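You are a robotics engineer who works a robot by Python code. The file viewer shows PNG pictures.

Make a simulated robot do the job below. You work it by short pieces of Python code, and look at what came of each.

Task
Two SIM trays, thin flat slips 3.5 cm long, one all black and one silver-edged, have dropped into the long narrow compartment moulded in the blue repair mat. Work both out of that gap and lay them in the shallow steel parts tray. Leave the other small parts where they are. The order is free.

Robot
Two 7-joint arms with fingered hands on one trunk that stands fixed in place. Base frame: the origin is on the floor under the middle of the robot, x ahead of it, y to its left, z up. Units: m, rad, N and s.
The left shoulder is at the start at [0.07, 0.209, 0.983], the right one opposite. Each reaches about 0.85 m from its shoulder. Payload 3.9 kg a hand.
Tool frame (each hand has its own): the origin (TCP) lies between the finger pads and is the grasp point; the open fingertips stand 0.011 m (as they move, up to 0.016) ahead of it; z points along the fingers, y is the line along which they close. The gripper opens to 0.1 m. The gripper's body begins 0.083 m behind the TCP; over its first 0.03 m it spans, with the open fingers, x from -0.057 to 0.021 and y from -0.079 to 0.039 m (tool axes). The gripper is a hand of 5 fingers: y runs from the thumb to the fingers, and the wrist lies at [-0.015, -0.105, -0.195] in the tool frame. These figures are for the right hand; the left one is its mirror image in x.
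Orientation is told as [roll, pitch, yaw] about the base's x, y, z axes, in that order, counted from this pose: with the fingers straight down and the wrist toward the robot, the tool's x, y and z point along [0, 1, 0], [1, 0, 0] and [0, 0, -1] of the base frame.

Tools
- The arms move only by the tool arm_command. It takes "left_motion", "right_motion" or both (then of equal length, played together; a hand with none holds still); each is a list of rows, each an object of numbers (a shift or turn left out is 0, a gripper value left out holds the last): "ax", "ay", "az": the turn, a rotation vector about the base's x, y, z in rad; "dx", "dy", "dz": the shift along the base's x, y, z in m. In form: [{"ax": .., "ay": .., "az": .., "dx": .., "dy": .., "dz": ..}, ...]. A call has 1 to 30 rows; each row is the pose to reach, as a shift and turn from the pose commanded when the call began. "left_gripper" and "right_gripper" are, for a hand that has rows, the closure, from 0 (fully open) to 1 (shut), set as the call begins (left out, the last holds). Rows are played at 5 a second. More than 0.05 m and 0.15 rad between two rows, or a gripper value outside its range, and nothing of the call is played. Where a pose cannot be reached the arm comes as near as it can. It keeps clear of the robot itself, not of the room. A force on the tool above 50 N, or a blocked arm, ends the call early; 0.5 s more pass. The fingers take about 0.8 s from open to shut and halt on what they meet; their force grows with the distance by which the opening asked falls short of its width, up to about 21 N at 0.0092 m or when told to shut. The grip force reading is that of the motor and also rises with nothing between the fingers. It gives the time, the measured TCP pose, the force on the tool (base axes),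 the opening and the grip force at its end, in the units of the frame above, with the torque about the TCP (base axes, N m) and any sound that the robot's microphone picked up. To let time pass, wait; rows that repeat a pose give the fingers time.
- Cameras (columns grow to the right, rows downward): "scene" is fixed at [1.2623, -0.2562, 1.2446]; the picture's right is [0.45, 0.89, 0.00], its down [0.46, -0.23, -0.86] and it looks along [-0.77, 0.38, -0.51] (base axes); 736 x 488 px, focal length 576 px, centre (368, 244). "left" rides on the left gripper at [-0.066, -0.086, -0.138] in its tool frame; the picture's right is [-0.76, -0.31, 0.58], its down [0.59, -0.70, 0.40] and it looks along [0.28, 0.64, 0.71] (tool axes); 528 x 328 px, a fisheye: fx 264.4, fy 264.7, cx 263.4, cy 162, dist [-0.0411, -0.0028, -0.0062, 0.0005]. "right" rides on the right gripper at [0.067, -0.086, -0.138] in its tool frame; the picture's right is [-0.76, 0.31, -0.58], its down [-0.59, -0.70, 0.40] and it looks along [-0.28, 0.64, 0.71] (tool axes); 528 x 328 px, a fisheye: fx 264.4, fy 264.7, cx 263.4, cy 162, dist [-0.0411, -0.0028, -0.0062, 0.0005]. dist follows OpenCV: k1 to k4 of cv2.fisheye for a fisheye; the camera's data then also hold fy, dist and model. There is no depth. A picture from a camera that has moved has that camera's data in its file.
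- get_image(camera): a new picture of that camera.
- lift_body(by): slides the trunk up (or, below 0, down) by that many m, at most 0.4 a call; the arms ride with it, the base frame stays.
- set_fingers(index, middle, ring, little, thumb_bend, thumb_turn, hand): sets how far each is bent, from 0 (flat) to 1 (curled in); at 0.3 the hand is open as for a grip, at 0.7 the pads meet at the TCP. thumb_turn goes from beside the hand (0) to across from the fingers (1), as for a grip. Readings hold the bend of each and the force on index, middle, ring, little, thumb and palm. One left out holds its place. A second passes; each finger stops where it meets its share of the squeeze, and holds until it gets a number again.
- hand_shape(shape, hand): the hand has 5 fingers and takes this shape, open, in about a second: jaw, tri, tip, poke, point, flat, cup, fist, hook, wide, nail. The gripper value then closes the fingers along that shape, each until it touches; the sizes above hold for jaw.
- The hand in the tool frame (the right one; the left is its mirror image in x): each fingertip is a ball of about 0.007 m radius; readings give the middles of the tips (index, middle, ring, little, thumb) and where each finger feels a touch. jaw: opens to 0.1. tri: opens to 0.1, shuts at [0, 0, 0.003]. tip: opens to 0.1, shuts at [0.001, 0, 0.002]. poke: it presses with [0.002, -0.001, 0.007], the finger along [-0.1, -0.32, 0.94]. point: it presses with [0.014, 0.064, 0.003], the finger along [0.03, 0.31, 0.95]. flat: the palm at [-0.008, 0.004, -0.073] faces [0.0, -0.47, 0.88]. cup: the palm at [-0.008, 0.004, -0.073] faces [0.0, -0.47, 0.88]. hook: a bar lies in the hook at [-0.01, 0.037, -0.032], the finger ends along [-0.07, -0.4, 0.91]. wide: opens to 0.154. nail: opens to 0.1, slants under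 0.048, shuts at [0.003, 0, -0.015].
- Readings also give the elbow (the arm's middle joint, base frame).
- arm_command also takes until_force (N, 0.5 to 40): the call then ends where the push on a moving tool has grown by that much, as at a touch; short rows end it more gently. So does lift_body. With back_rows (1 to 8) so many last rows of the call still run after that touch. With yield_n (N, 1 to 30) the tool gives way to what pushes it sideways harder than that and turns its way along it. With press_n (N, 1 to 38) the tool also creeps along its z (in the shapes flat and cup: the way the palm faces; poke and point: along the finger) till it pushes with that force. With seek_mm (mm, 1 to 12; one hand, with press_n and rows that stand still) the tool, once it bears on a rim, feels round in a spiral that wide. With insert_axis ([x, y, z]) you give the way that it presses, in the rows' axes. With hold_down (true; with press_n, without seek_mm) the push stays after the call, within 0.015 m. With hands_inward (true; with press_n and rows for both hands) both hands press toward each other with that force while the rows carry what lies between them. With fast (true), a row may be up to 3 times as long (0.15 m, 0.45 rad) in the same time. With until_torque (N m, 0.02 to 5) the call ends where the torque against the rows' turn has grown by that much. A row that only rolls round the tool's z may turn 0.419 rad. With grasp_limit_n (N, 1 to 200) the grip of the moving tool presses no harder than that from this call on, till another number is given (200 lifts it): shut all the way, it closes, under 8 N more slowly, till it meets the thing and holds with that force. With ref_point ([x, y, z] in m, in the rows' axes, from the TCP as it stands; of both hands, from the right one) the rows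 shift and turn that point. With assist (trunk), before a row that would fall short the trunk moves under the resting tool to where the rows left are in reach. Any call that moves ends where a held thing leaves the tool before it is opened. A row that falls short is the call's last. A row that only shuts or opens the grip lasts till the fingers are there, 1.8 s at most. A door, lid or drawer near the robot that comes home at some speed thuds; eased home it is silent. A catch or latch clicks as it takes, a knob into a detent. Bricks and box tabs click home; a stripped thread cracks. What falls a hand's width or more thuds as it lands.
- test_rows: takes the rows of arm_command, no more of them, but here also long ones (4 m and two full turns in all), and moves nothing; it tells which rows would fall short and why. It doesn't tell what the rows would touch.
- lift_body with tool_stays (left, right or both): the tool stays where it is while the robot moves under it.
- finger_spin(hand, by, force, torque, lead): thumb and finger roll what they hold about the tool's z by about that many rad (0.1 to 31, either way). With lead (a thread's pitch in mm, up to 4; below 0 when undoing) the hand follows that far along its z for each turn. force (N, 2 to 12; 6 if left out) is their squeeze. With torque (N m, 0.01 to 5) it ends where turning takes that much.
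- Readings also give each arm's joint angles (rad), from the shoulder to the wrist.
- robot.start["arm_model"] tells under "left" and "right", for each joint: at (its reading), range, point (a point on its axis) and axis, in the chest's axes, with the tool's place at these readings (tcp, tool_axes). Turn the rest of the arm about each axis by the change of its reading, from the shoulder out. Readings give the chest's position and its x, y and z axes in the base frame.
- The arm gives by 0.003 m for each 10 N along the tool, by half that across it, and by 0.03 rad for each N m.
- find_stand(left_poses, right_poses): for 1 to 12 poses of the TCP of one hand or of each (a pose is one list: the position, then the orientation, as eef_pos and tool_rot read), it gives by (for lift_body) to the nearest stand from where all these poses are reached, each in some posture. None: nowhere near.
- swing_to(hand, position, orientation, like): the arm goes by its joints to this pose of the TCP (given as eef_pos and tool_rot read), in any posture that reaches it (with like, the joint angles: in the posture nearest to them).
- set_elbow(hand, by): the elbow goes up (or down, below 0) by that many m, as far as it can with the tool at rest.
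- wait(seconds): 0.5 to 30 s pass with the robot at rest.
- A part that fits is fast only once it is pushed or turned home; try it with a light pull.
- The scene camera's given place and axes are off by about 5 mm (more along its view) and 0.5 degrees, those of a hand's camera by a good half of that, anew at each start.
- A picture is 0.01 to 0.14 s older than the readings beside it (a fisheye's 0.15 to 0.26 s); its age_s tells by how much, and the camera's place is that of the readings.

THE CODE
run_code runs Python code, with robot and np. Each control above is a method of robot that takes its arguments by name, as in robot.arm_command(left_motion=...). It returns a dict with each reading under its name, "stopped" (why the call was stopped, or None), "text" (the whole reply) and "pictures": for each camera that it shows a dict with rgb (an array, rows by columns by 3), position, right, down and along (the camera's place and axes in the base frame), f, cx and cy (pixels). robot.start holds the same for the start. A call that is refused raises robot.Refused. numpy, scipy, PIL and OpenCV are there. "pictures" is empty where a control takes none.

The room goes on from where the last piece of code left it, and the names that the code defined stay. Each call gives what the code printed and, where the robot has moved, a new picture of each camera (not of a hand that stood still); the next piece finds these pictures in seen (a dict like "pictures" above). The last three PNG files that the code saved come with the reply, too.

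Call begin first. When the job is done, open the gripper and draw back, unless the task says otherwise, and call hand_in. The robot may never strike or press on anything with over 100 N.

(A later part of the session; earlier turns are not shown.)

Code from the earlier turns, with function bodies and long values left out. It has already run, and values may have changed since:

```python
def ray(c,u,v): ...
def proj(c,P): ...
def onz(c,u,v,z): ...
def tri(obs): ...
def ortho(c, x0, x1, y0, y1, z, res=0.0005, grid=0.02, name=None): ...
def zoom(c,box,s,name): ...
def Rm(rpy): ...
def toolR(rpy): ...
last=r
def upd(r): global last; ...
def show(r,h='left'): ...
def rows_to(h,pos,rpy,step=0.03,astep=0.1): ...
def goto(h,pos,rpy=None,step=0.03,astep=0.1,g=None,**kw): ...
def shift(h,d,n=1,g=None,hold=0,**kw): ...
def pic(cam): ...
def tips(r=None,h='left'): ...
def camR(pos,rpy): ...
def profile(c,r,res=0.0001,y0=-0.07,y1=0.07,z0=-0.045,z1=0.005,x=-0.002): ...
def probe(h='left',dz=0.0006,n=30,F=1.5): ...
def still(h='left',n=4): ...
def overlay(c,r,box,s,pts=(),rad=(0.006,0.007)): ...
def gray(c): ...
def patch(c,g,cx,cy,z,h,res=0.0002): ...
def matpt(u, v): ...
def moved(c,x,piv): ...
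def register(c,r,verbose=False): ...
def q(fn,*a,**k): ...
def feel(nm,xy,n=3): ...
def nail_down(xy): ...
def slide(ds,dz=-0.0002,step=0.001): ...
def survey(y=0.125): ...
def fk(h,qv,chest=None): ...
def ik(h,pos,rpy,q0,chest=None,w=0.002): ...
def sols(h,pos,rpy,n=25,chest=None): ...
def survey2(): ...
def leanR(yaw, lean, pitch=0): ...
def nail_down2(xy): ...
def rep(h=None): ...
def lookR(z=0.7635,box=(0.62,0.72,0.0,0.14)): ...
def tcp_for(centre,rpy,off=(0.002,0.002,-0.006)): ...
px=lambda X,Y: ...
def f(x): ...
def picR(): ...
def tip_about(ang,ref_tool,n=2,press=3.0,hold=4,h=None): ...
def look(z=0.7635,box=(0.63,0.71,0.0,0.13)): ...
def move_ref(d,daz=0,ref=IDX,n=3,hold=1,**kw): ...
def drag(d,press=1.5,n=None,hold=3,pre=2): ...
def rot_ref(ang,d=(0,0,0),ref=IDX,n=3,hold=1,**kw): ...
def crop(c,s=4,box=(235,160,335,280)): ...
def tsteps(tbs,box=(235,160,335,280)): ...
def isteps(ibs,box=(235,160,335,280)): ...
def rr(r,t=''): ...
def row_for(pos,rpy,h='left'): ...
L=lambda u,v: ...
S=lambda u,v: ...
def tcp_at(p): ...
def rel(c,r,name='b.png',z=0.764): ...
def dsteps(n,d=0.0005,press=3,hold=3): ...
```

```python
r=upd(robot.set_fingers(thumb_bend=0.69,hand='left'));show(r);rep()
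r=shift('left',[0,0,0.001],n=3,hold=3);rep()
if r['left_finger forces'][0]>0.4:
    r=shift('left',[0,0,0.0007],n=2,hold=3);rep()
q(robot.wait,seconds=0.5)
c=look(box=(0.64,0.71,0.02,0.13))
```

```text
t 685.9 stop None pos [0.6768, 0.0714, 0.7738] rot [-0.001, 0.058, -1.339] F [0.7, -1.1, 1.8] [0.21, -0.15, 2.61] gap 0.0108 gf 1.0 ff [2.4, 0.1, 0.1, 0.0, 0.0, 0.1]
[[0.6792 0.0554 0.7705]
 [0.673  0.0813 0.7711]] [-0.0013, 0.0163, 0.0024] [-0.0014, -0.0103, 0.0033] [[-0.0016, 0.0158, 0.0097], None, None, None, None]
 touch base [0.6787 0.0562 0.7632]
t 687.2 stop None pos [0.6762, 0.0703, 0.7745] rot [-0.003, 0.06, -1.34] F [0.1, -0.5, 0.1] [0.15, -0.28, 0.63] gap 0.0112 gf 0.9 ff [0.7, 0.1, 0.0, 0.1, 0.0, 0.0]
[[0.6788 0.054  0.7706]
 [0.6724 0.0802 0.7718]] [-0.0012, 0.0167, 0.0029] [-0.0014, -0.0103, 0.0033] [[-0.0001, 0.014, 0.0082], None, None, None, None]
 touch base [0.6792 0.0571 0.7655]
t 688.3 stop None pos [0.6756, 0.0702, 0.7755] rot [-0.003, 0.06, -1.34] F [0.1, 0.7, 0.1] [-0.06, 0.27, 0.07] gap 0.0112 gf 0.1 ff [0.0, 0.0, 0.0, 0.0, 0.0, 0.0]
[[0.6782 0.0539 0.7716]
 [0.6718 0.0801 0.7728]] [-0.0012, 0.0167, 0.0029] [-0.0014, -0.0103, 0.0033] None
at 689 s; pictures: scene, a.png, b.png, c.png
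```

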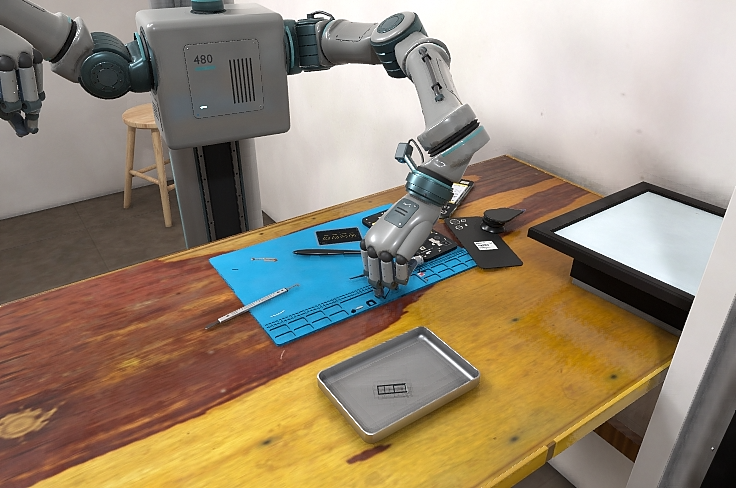

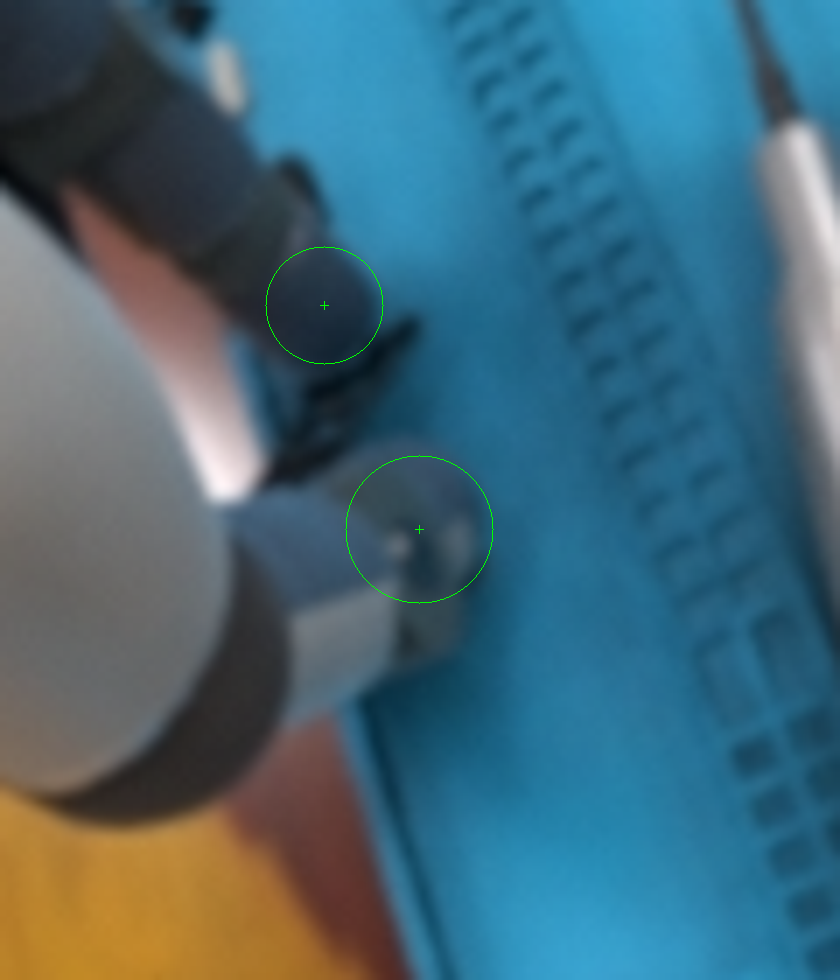

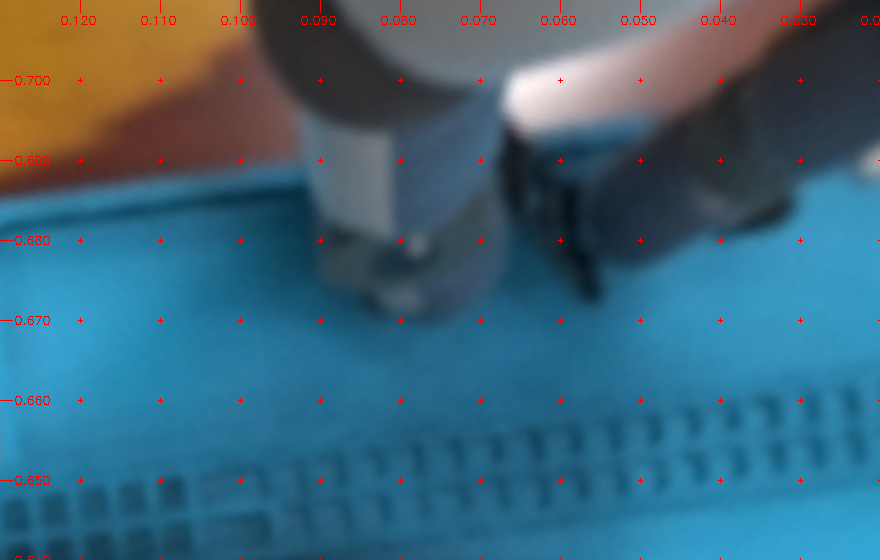

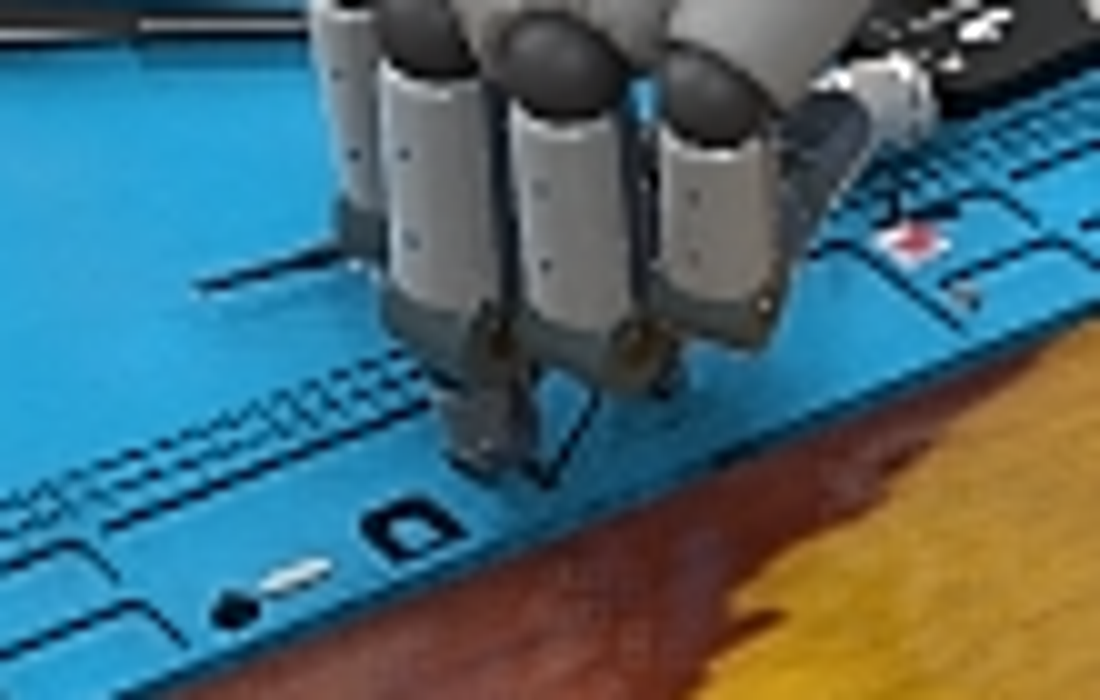

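```python
r=upd(robot.arm_command(left_motion=[{}]*3,left_gripper=0.93,grasp_limit_n=8));show(r);rep();print(r['left_bend'],r['left_shape'])
r=upd(robot.wait(seconds=0.5));show(r);rep();print(r['left_bend'],r['left_shape'])
c=look(box=(0.64,0.71,0.02,0.13))
```

```text
t 690.5 stop None pos [0.6756, 0.0701, 0.7755] rot [-0.003, 0.06, -1.34] F [0.6, -0.3, 0.2] [0.0, -0.15, -0.22] gap 0.005 gf 0.1 ff [0.1, 0.0, 0.1, 0.0, 0.0, 0.0]
[[0.677  0.0597 0.7728]
 [0.6741 0.0795 0.7732]] [-0.001, 0.0106, 0.0021] [0.0007, -0.0093, 0.0029] None
[0.68, 0.92, 0.94, 0.97, 0.68, 1.0] tip
t 691.1 stop None pos [0.6756, 0.0701, 0.7755] rot [-0.003, 0.06, -1.34] F [0.1, -0.2, -0.5] [-0.41, -0.4, 0.26] gap 0.0069 gf 0.1 ff [0.0, 0.1, 0.0, 0.0, 0.0, 0.0]
[[0.676  0.0593 0.7721]
 [0.6729 0.0819 0.7732]] [-0.0021, 0.0108, 0.0028] [0.0001, -0.0119, 0.003] None
[0.67, 0.91, 0.94, 0.96, 0.68, 1.0] tip
at 691 s; pictures: scene, left, a.png, b.png, c.png
```

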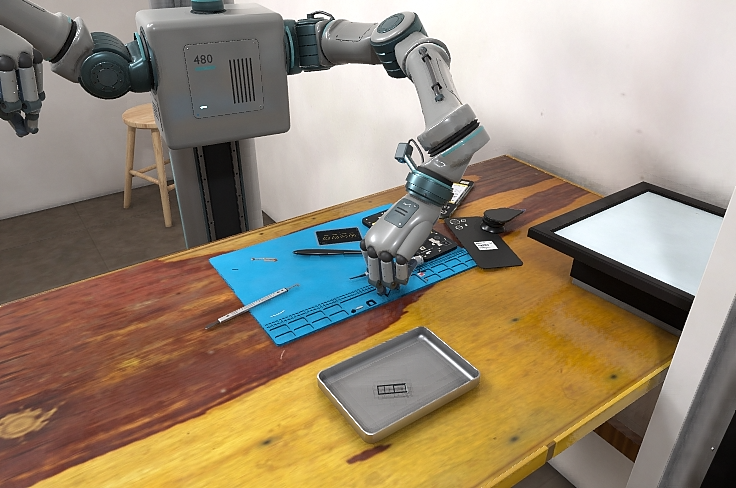

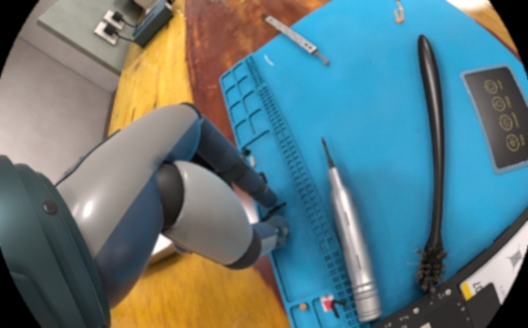

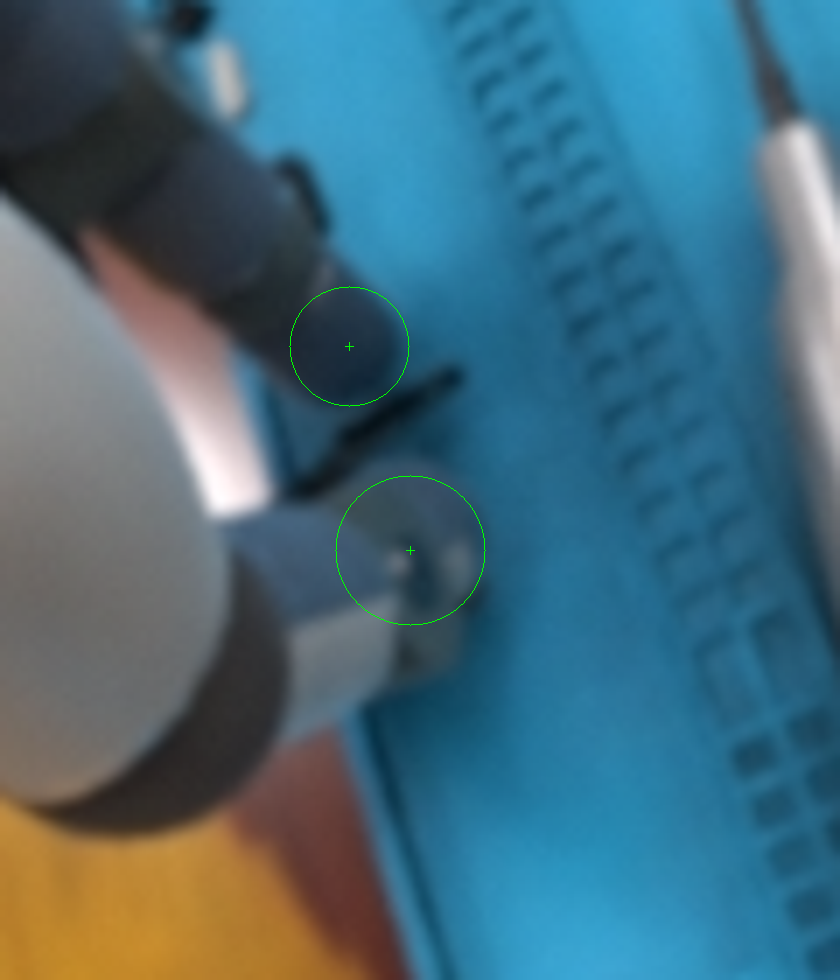

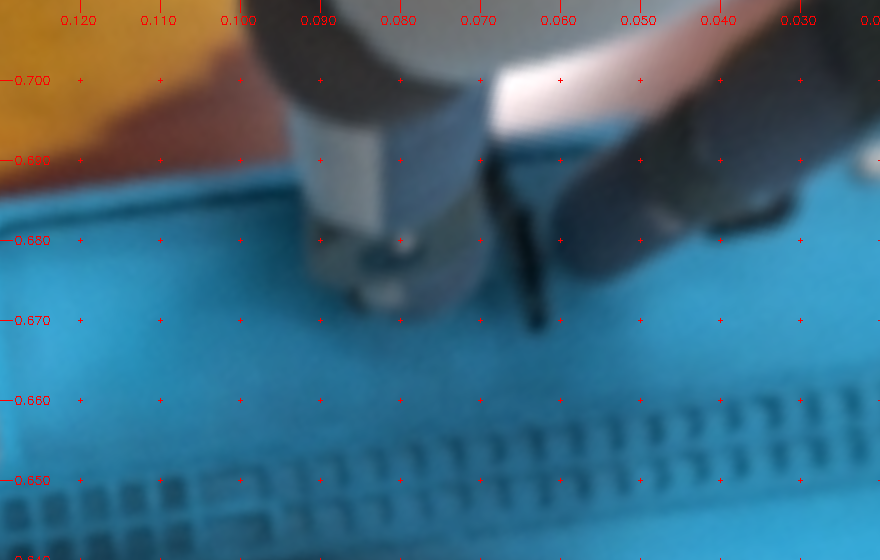

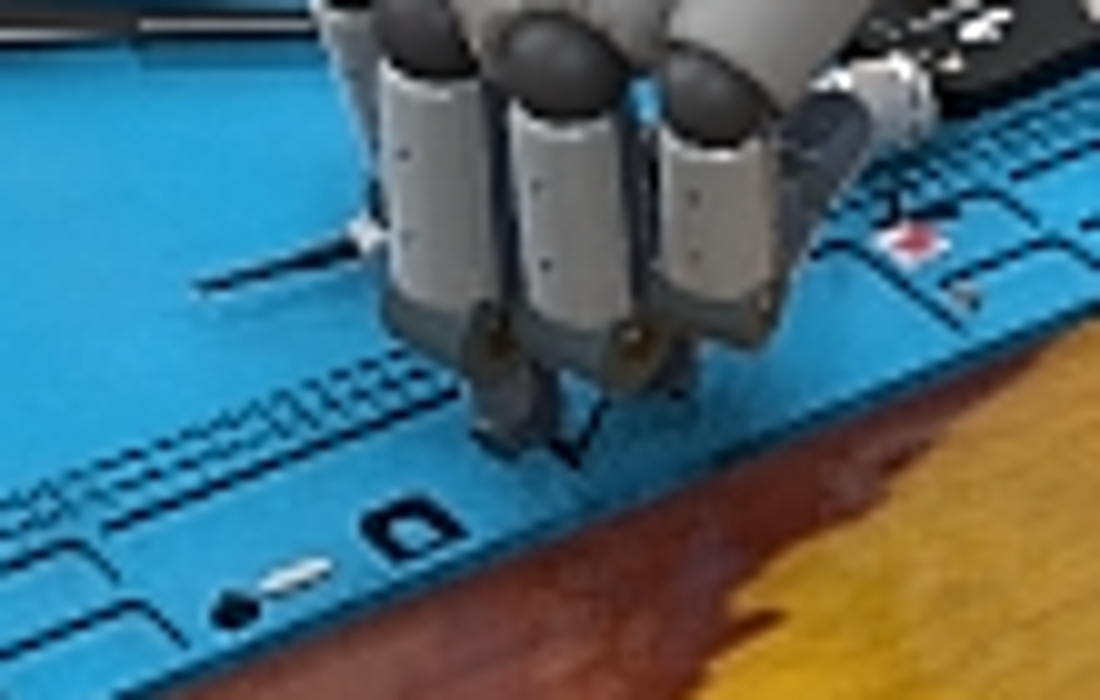

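```python
r=upd(robot.arm_command(left_motion=[{}]*6,left_gripper=1.0,grasp_limit_n=8));show(r);rep();print(r['left_bend'],r['left_shape'])
for i in range(2):
    r=upd(robot.wait(seconds=0.5));show(r);rep();print(r['left_bend'],r['left_shape'])
c=look(box=(0.64,0.71,0.02,0.13))
```

```text
t 693.0 stop None pos [0.6756, 0.0701, 0.7755] rot [-0.003, 0.06, -1.34] F [0.0, 0.6, -0.1] [0.02, -0.1, -0.08] gap 0.0001 gf 8.5 ff [9.1, 0.0, 0.1, 0.0, 8.2, 0.0]
[[0.6724 0.0683 0.775 ]
 [0.6742 0.0739 0.7728]] [-0.0035, 0.0011, 0.0004] [-0.0005, -0.0039, 0.0029] [[-0.0027, -0.0004, -0.0016], None, None, None, [-0.0026, -0.0013, -0.0013]]
 touch base [0.6729 0.0698 0.7771]
 touch base [0.6728 0.0707 0.7769]
[0.73, 0.93, 1.0, 1.0, 0.7, 1.0] tip
t 693.5 stop None pos [0.6756, 0.0701, 0.7755] rot [-0.003, 0.06, -1.34] F [-0.7, -0.9, 0.3] [-0.18, 0.26, -0.18] gap 0.0001 gf 8.2 ff [9.9, 0.1, 0.0, 0.0, 8.9, 0.0]
[[0.6724 0.0683 0.775 ]
 [0.6742 0.0739 0.7728]] [-0.0035, 0.0011, 0.0004] [-0.0005, -0.0039, 0.0029] [[-0.0022, -0.0011, -0.0014], None, None, None, [-0.0016, -0.0021, -0.0005]]
 touch base [0.6732 0.0706 0.777 ]
 touch base [0.6736 0.0717 0.7761]
[0.73, 0.94, 1.0, 1.0, 0.7, 1.0] tip
t 694.0 stop None pos [0.6756, 0.0701, 0.7755] rot [-0.003, 0.06, -1.34] F [-0.1, -0.6, -0.1] [-0.02, 0.14, -0.24] gap 0.0001 gf 7.6 ff [11.5, 0.0, 0.1, 0.1, 9.9, 0.1]
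[[0.6724 0.0683 0.775 ]
 [0.6743 0.0744 0.7746]] [-0.0035, 0.0011, 0.0004] [-0.0003, -0.0044, 0.0012] [[-0.0015, -0.001, -0.0018], None, None, None, [-0.0011, -0.0024, -0.0015]]
 touch base [0.6739 0.0706 0.7774]
 touch base [0.674  0.0721 0.7771]
[0.73, 0.97, 1.0, 1.0, 0.7, 1.0] tip
at 694 s; pictures: scene, left, a.png, b.png, c.png
```

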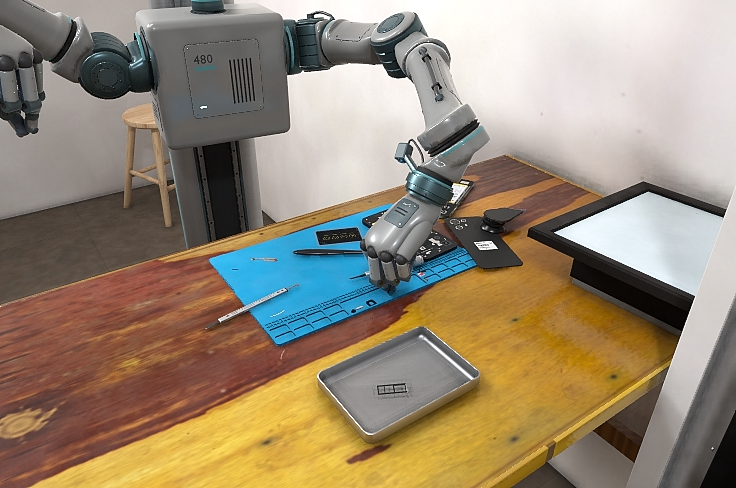

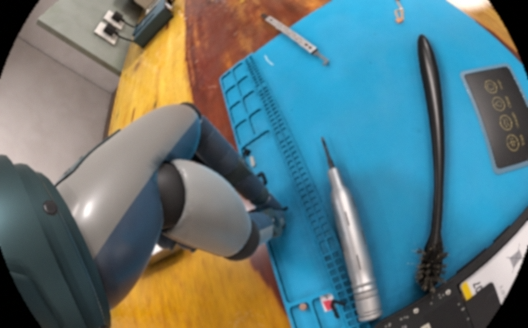

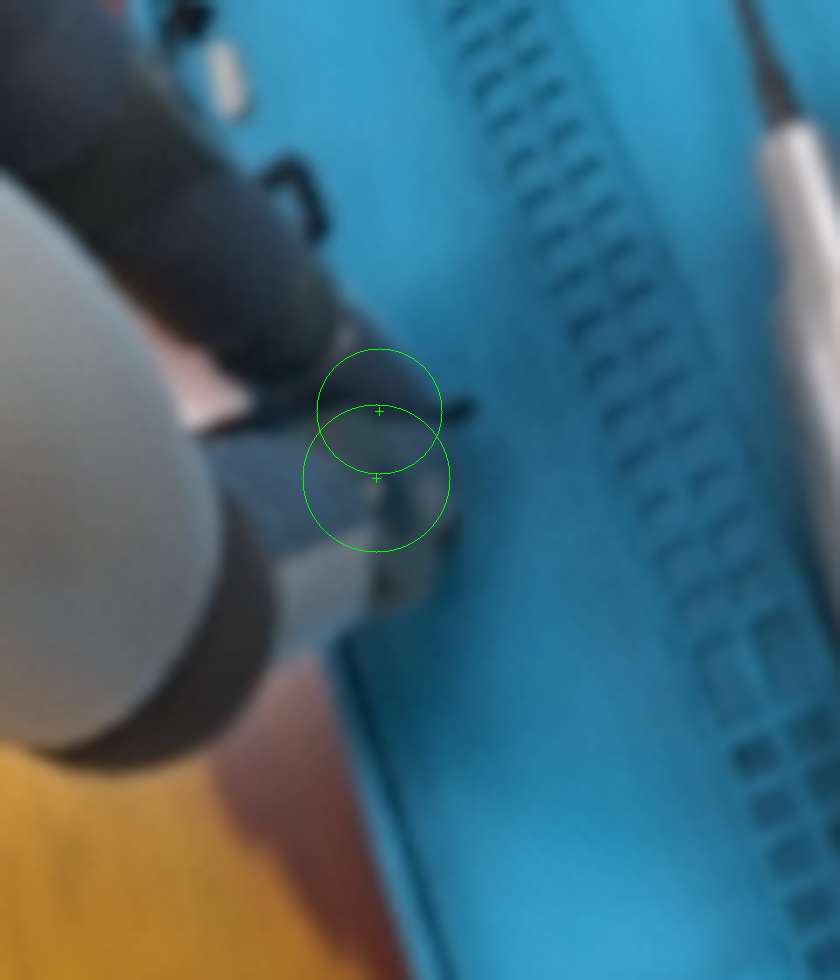

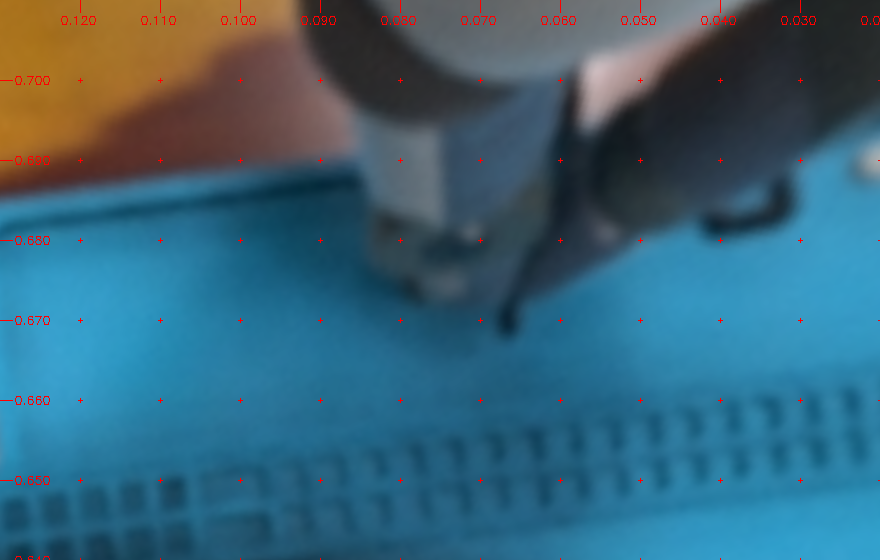

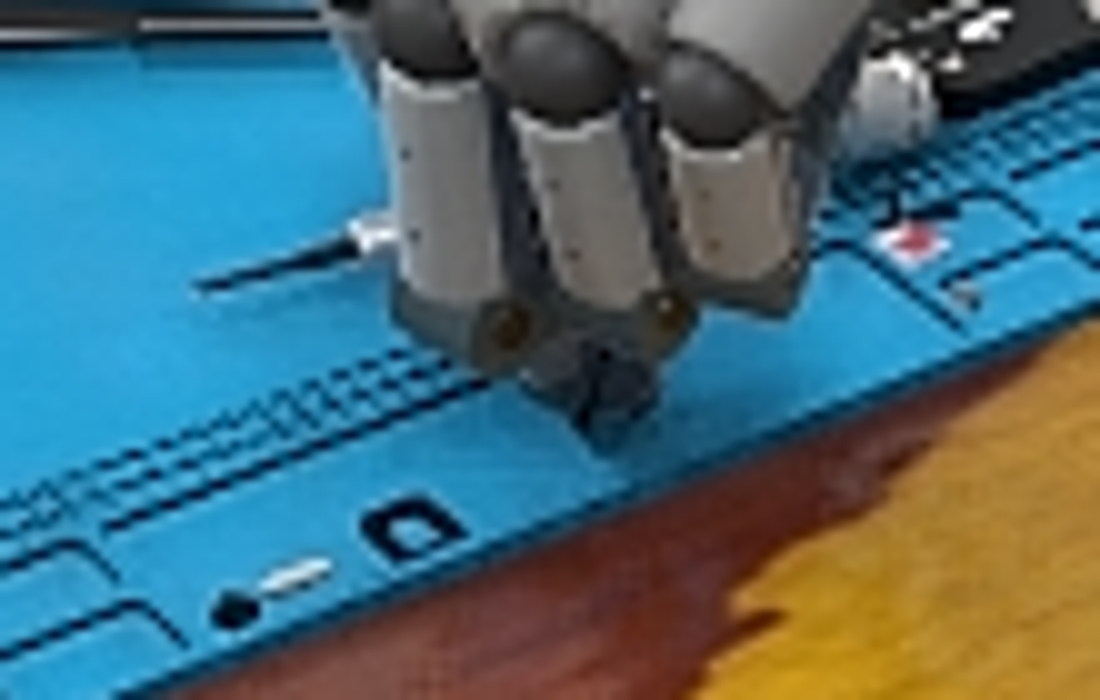

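```python
r=shift('left',[0,0,0.012],n=6,hold=1);rep()
r=shift('left',[0,0,0.035],n=7,hold=1);rep()
c=pic('left');zoom(c,(200,130,360,290),6,'a.png')
zoom(pic('scene'),(330,220,440,320),9,'c.png')
tgt,rpy=[0.826,0.03,0.774],[0,-0.45,-0.3]
rows=[row_for([0.68,0.06,0.85],[0,0,-1.0]),row_for([0.75,0.045,0.845],[0,-0.3,-0.5]),row_for([tgt[0]-0.005,tgt[1],0.82],rpy),row_for(tgt,rpy)]
t=robot.test_rows(left_motion=rows);print(t['text'][:500])
```

```text
t 695.6 stop None pos [0.6763, 0.0707, 0.7858] rot [-0.003, 0.06, -1.34] F [-0.1, -0.8, 0.0] None gap 0.0001 gf 8.4 ff [11.9, 0.0, 0.0, 0.0, 9.3, 0.0]
[[0.6731 0.0689 0.7853]
 [0.6745 0.0744 0.7841]] [-0.0035, 0.0011, 0.0004] [-0.0009, -0.0039, 0.0019] [[-0.002, -0.0005, -0.002], None, None, None, [-0.001, -0.0009, -0.0025]]
 touch base [0.6743 0.0706 0.7878]
 touch base [0.6752 0.0712 0.7884]
t 697.4 stop None pos [0.676, 0.0716, 0.823] rot [-0.003, 0.06, -1.34] F [-0.2, 0.0, 0.3] None gap 0.0001 gf 8.2 ff [12.6, 0.1, 0.0, 0.0, 9.8, 0.0]
[[0.6728 0.0698 0.8225]
 [0.6742 0.0753 0.8213]] [-0.0035, 0.0011, 0.0004] [-0.0009, -0.0039, 0.0019] [[-0.002, 0.0002, -0.002], None, None, None, [-0.002, -0.0021, -0.0019]]
 touch base [0.6741 0.0708 0.825 ]
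 touch base [0.6736 0.0731 0.825 ]
every row is in reach
left fingertips at the last pose, as now bent (base frame): [[0.826, 0.026, 0.773], [0.796, 0.047, 0.81], [0.793, 0.063, 0.814], [0.795, 0.072, 0.822], [0.823, 0.029, 0.769]]
at 697 s; pictures: scene, left, a.png, c.png
```

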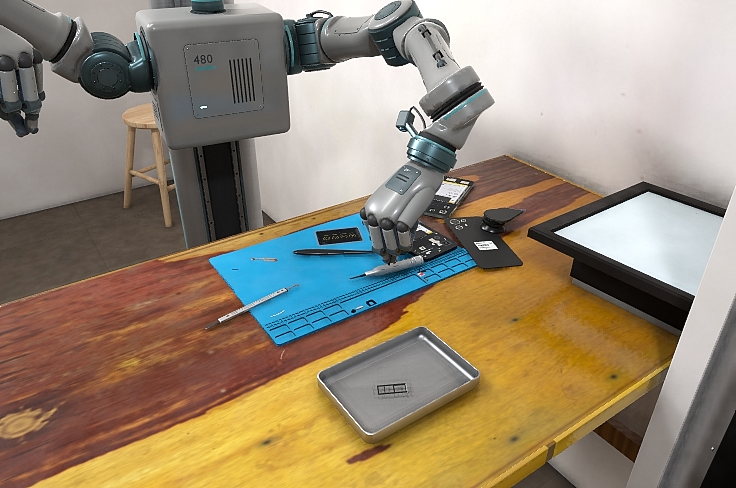

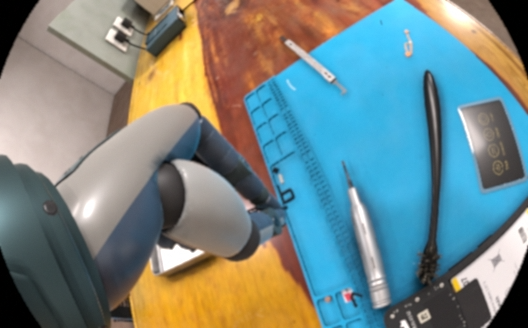

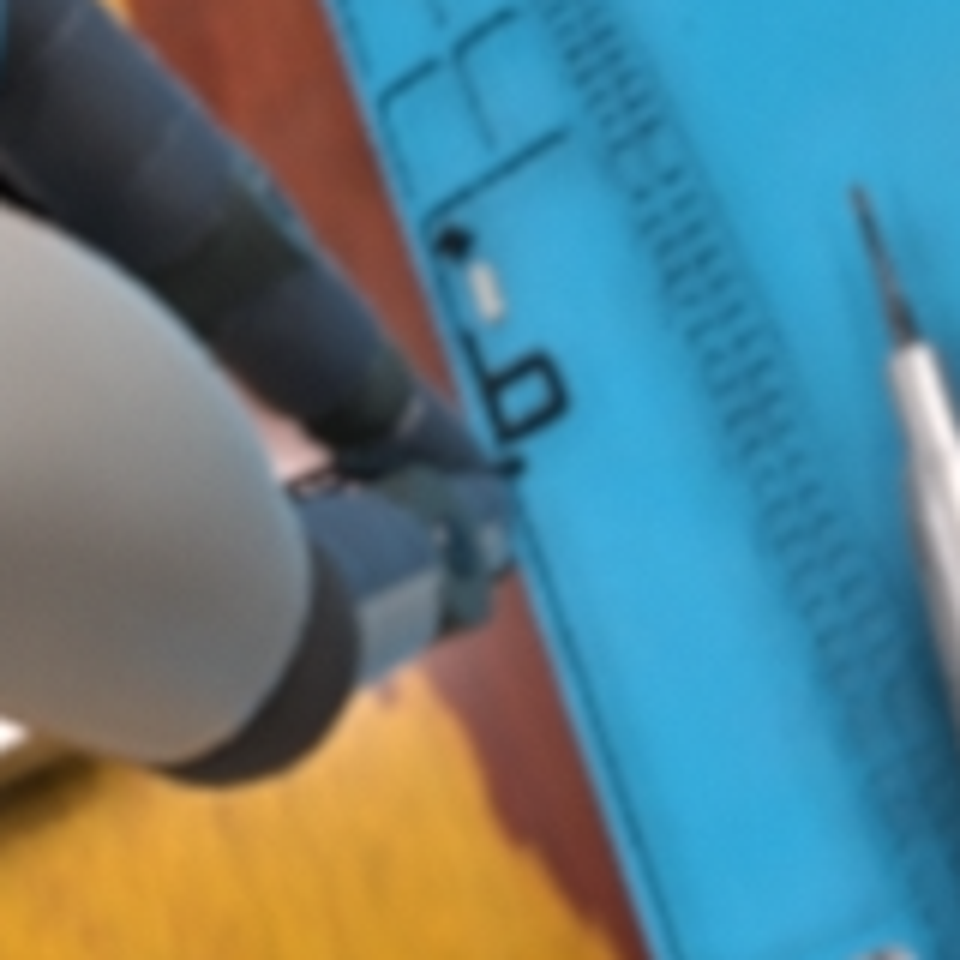

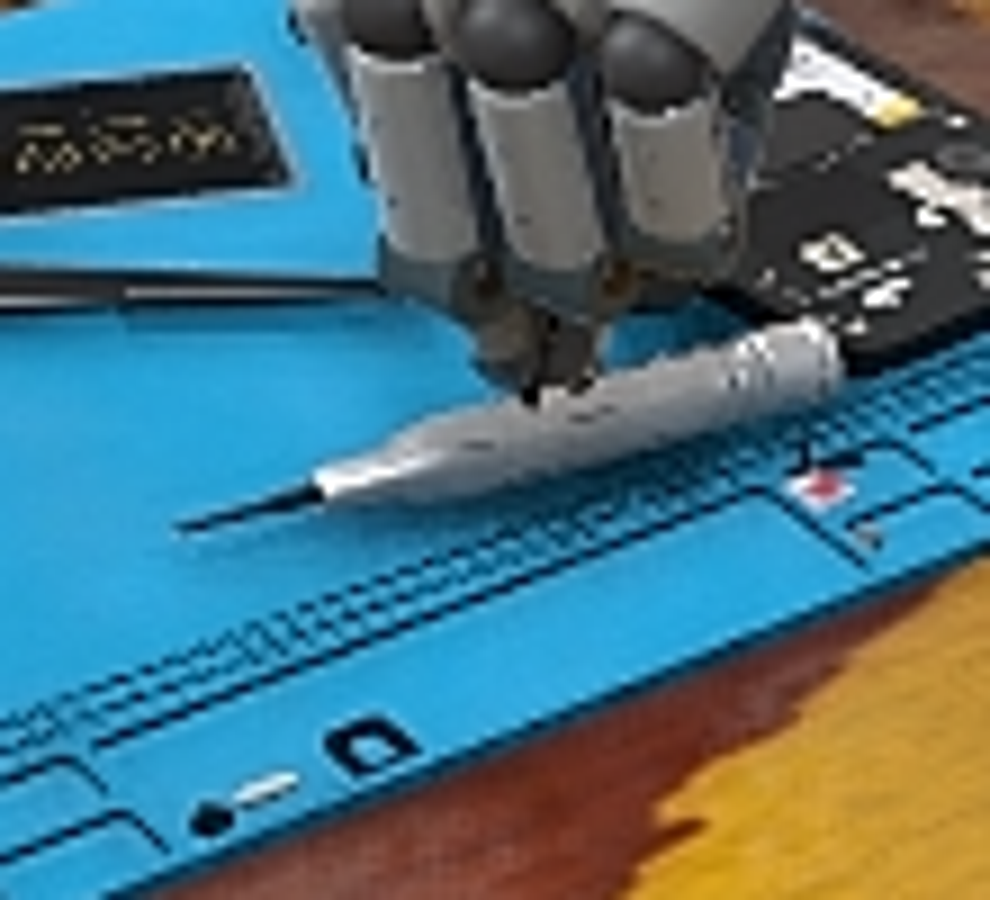

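```python
goto('left',[0.68,0.06,0.85],[0,0,-1.0],step=0.01,astep=0.05)
goto('left',[0.75,0.045,0.845],[0,-0.3,-0.5],step=0.01,astep=0.05)
goto('left',[0.823,0.03,0.82],[0,-0.45,-0.3],step=0.01,astep=0.05);rep()
if min(last['left_finger forces'][0],last['left_finger forces'][4])>1:
    goto('left',[0.828,0.03,0.787],[0,-0.45,-0.3],step=0.005);rep()
    still('left',3)
    r=probe(dz=0.0007,n=16,F=1.2);rep()
c=pic('left');zoom(c,(180,130,380,300),5,'a.png')
zoom(pic('scene'),(340,310,480,420),7,'c.png')
```

```text
t 699.2 stop None pos [0.6798, 0.0587, 0.8476] rot [-0.002, 0.0, -1.007] F [0.0, 0.4, 0.5] None gap 0.0001 gf 8.2 ff [12.8, 0.1, 0.1, 0.1, 9.7, 0.0]
t 702.1 stop None pos [0.7502, 0.0443, 0.8468] rot [0.002, -0.297, -0.494] F [0.2, 0.3, -0.5] None gap 0.0001 gf 7.9 ff [13.3, 0.1, 0.0, 0.0, 9.3, 0.0]
t 704.2 stop None pos [0.8227, 0.0308, 0.8195] rot [0.003, -0.454, -0.302] F [-0.4, -0.1, -0.4] None gap 0.0001 gf 8.1 ff [13.6, 0.0, 0.0, 0.1, 9.1, 0.0]
[[0.8231 0.0273 0.8206]
 [0.8199 0.0307 0.8161]] [-0.0032, 0.0018, -0.0004] [-0.0009, -0.0039, 0.0019] [[-0.002, 0.0, -0.0014], None, None, None, [-0.0016, -0.0006, -0.0029]]
 touch base [0.8215 0.0291 0.8208]
 touch base [0.8205 0.0298 0.8218]
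t 705.9 stop None pos [0.8293, 0.0304, 0.7866] rot [-0.006, -0.451, -0.298] F [0.4, 0.8, 0.1] None gap 0.0001 gf 7.6 ff [13.7, 0.0, 0.0, 0.0, 9.0, 0.0]
[[0.8297 0.0269 0.7878]
 [0.8265 0.0303 0.7832]] [-0.0032, 0.0018, -0.0004] [-0.0009, -0.0039, 0.0019] [[-0.0021, 0.0, -0.0011], None, None, None, [-0.0019, -0.0008, -0.0034]]
 touch base [0.8282 0.0285 0.7876]
 touch base [0.8266 0.0293 0.7893]
t 706.6 stop None pos [0.8284, 0.0308, 0.7875] rot [-0.006, -0.452, -0.298] F [0.0, -0.2, -0.6] [0.16, 0.17, -0.12] gap 0.0001 gf 7.8 ff [13.8, 0.1, 0.0, 0.0, 9.1, 0.0]
t 710.5 stop stopped in row 16 (left hand): the force on the tool changed by as much as was asked; the commanded pose now lies on the row's line, as far along as the tool got pos [0.829, 0.0308, 0.777] rot [-0.006, -0.452, -0.298] F [-0.1, -0.5, 1.3] None gap 0.0001 gf 8.6 ff [14.2, 0.0, 0.0, 0.1, 9.8, 0.0]
[[0.8294 0.0273 0.7782]
 [0.8262 0.0307 0.7736]] [-0.0032, 0.0018, -0.0004] [-0.0009, -0.0039, 0.0019] [[-0.0019, 0.0002, -0.0008], None, None, None, [-0.0021, -0.001, -0.0023]]
 touch base [0.8283 0.029  0.7778]
 touch base [0.8266 0.0294 0.7786]
at 710 s; pictures: scene, left, a.png, c.png
```

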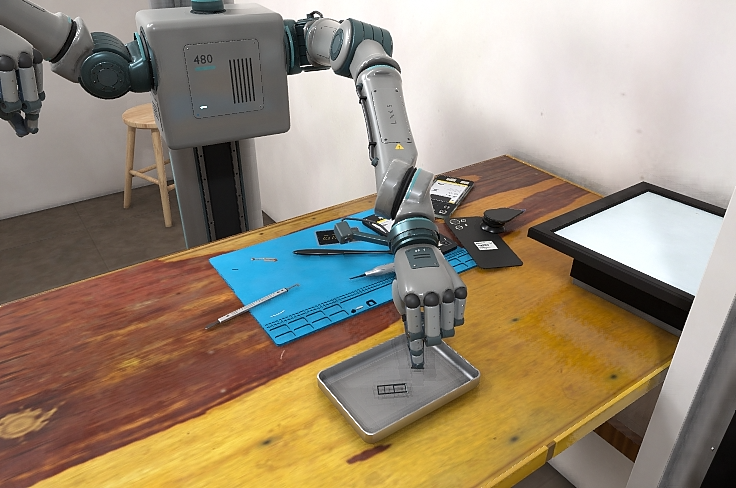

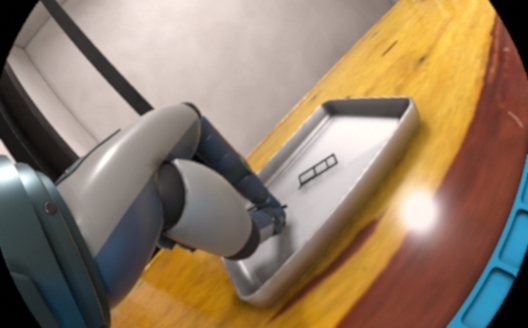

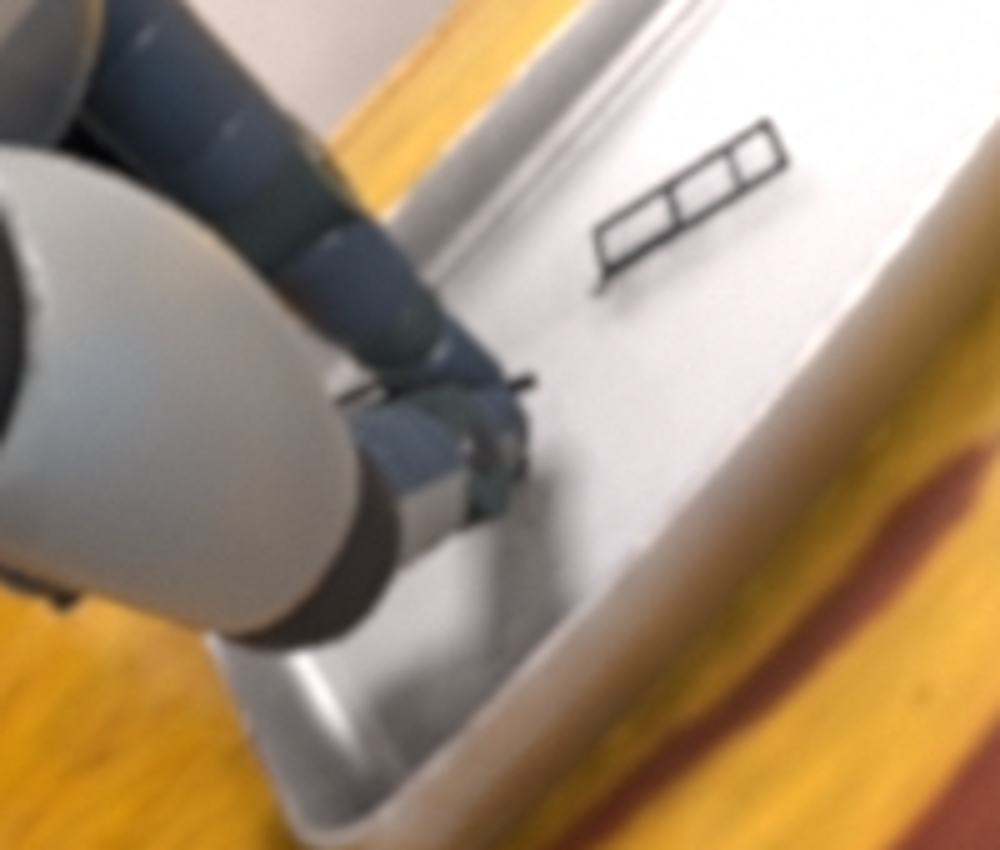

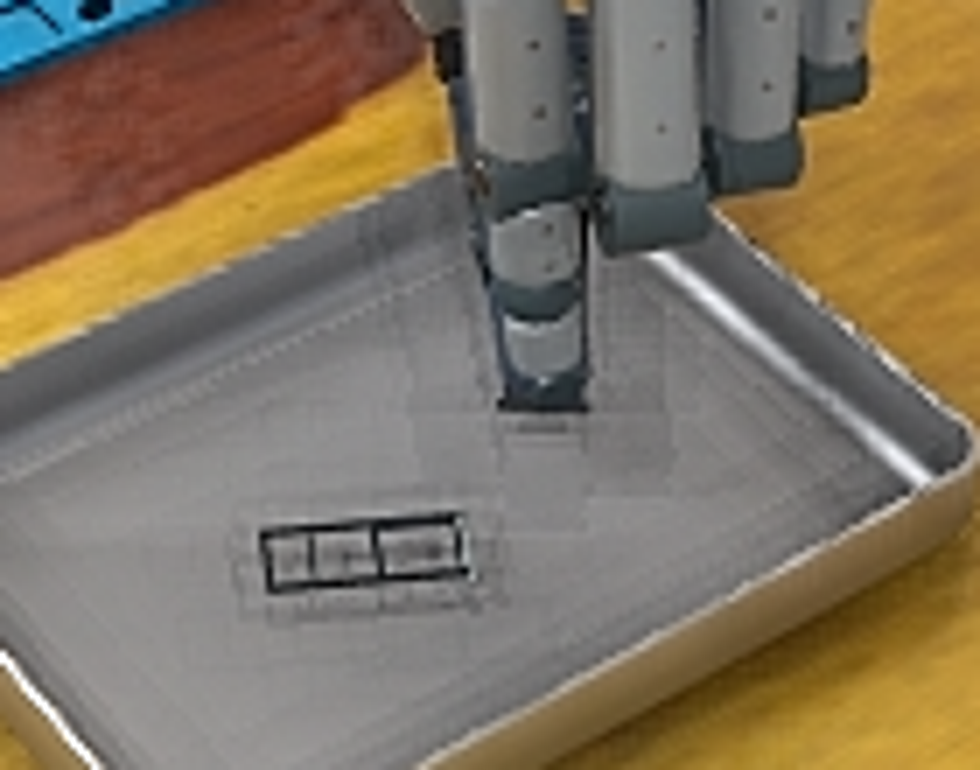

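```python
r=upd(robot.set_fingers(index=0.55,hand='left'));show(r);rep()
r=upd(robot.wait(seconds=1.5));show(r);rep()
c=pic('left');zoom(c,(180,130,380,300),5,'a.png')
zoom(pic('scene'),(340,310,480,420),7,'c.png')
```

```text
t 711.7 stop None pos [0.8289, 0.0308, 0.7773] rot [-0.006, -0.452, -0.298] F [0.6, 0.0, 1.5] [0.05, 0.03, 0.86] gap 0.0001 gf 1.4 ff [2.3, 0.0, 0.0, 0.0, 0.9, 0.0]
[[0.8366 0.0259 0.7793]
 [0.8261 0.0307 0.7739]] [-0.0024, 0.0088, 0.0021] [-0.0009, -0.0039, 0.0019] [[-0.0004, 0.0073, 0.0033], None, None, None, [-0.0042, -0.004, 0.009]]
 touch base [0.8364 0.028  0.7775]
 touch base [0.828  0.0266 0.7675]
t 713.2 stop None pos [0.8289, 0.0308, 0.7771] rot [-0.006, -0.452, -0.298] F [0.3, -0.2, 0.1] [-0.06, 0.0, 0.63] gap 0.0055 gf 0.3 ff [0.0, 0.1, 0.1, 0.0, 0.5, 0.0]
[[0.8457 0.0256 0.7814]
 [0.8261 0.0307 0.7737]] [0.0, 0.0177, 0.0038] [-0.0009, -0.0039, 0.0019] [None, None, None, None, [-0.0047, -0.0042, 0.0118]]
 touch base [0.8288 0.0258 0.7647]
at 713 s; pictures: scene, left, a.png, c.png
```

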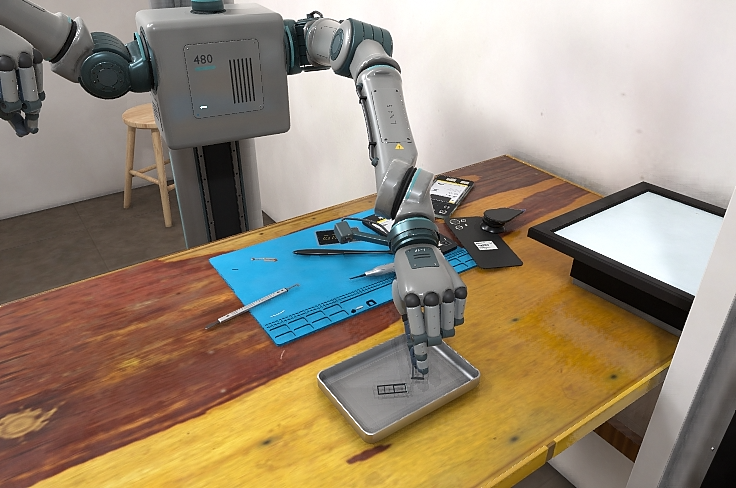

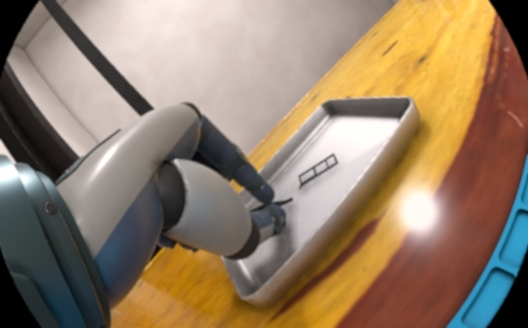

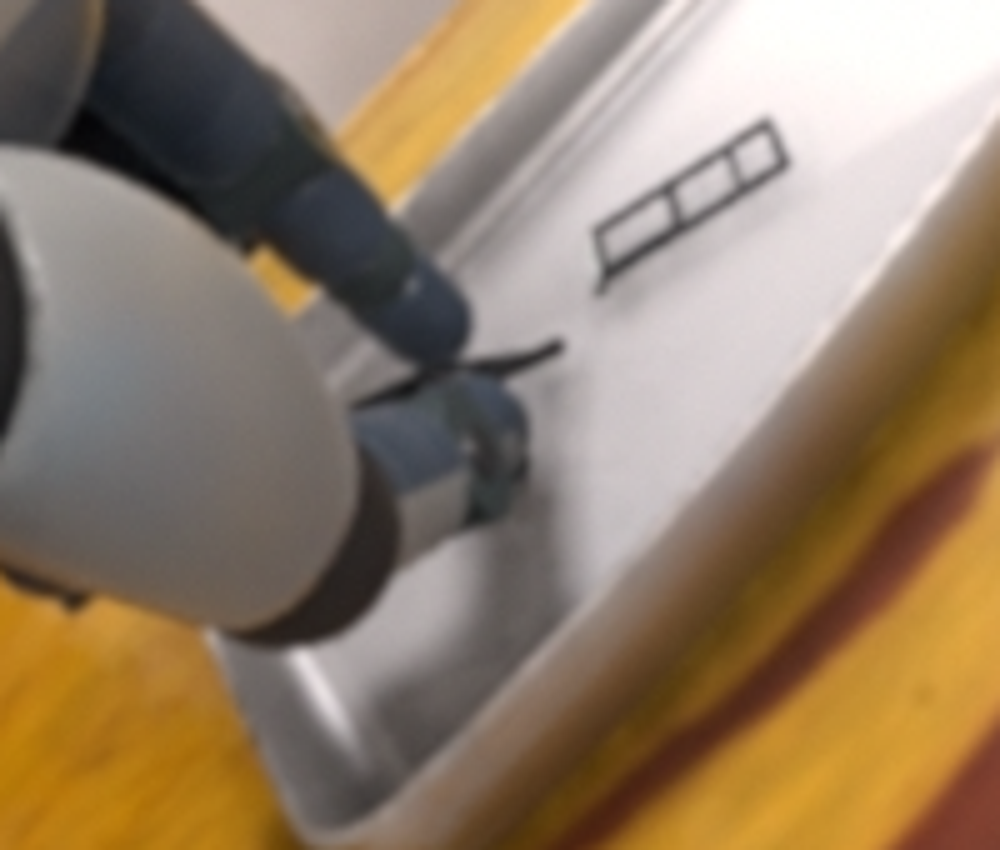

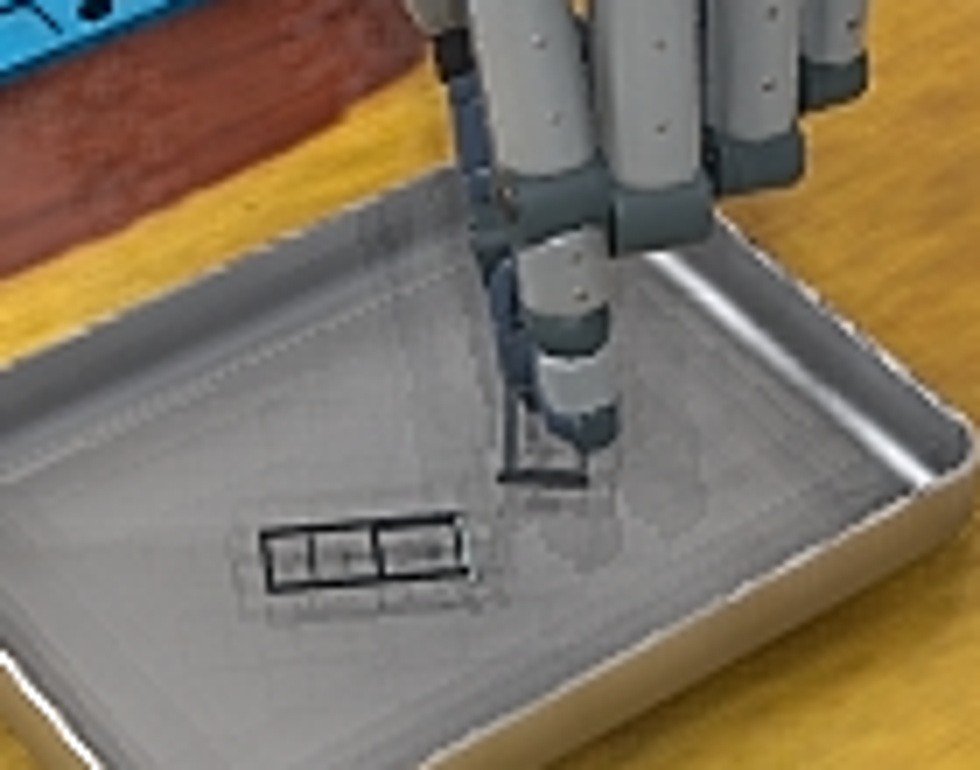

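```python
B=np.array([-0.955,0.296])
pts=[(0,0.001),(0,0.002)]+[(d,0.002) for d in np.arange(1,8)*0.002]+[(0.014+0.002*i,0.002+0.001*i) for i in range(1,6)]
r=upd(robot.arm_command(left_motion=[dict(dx=B[0]*d,dy=B[1]*d,dz=z) for d,z in pts],until_force=2.5));show(r);rep()
r=upd(robot.wait(seconds=0.7))
c=pic('left');zoom(c,(180,130,380,300),5,'a.png')
zoom(pic('scene'),(340,310,480,420),7,'c.png')
```

```text
t 716.4 stop None pos [0.8067, 0.0378, 0.7838] rot [-0.003, -0.444, -0.297] F [0.7, -0.2, 0.0] None gap 0.0157 gf 0.0 ff [0.0, 0.1, 0.1, 0.0, 0.0, 0.0]
[[0.8288 0.0252 0.7912]
 [0.8039 0.0364 0.7791]] [-0.0056, 0.0256, 0.004] [-0.0022, -0.0041, 0.0033] None
at 717 s; pictures: scene, left, a.png, c.png
```

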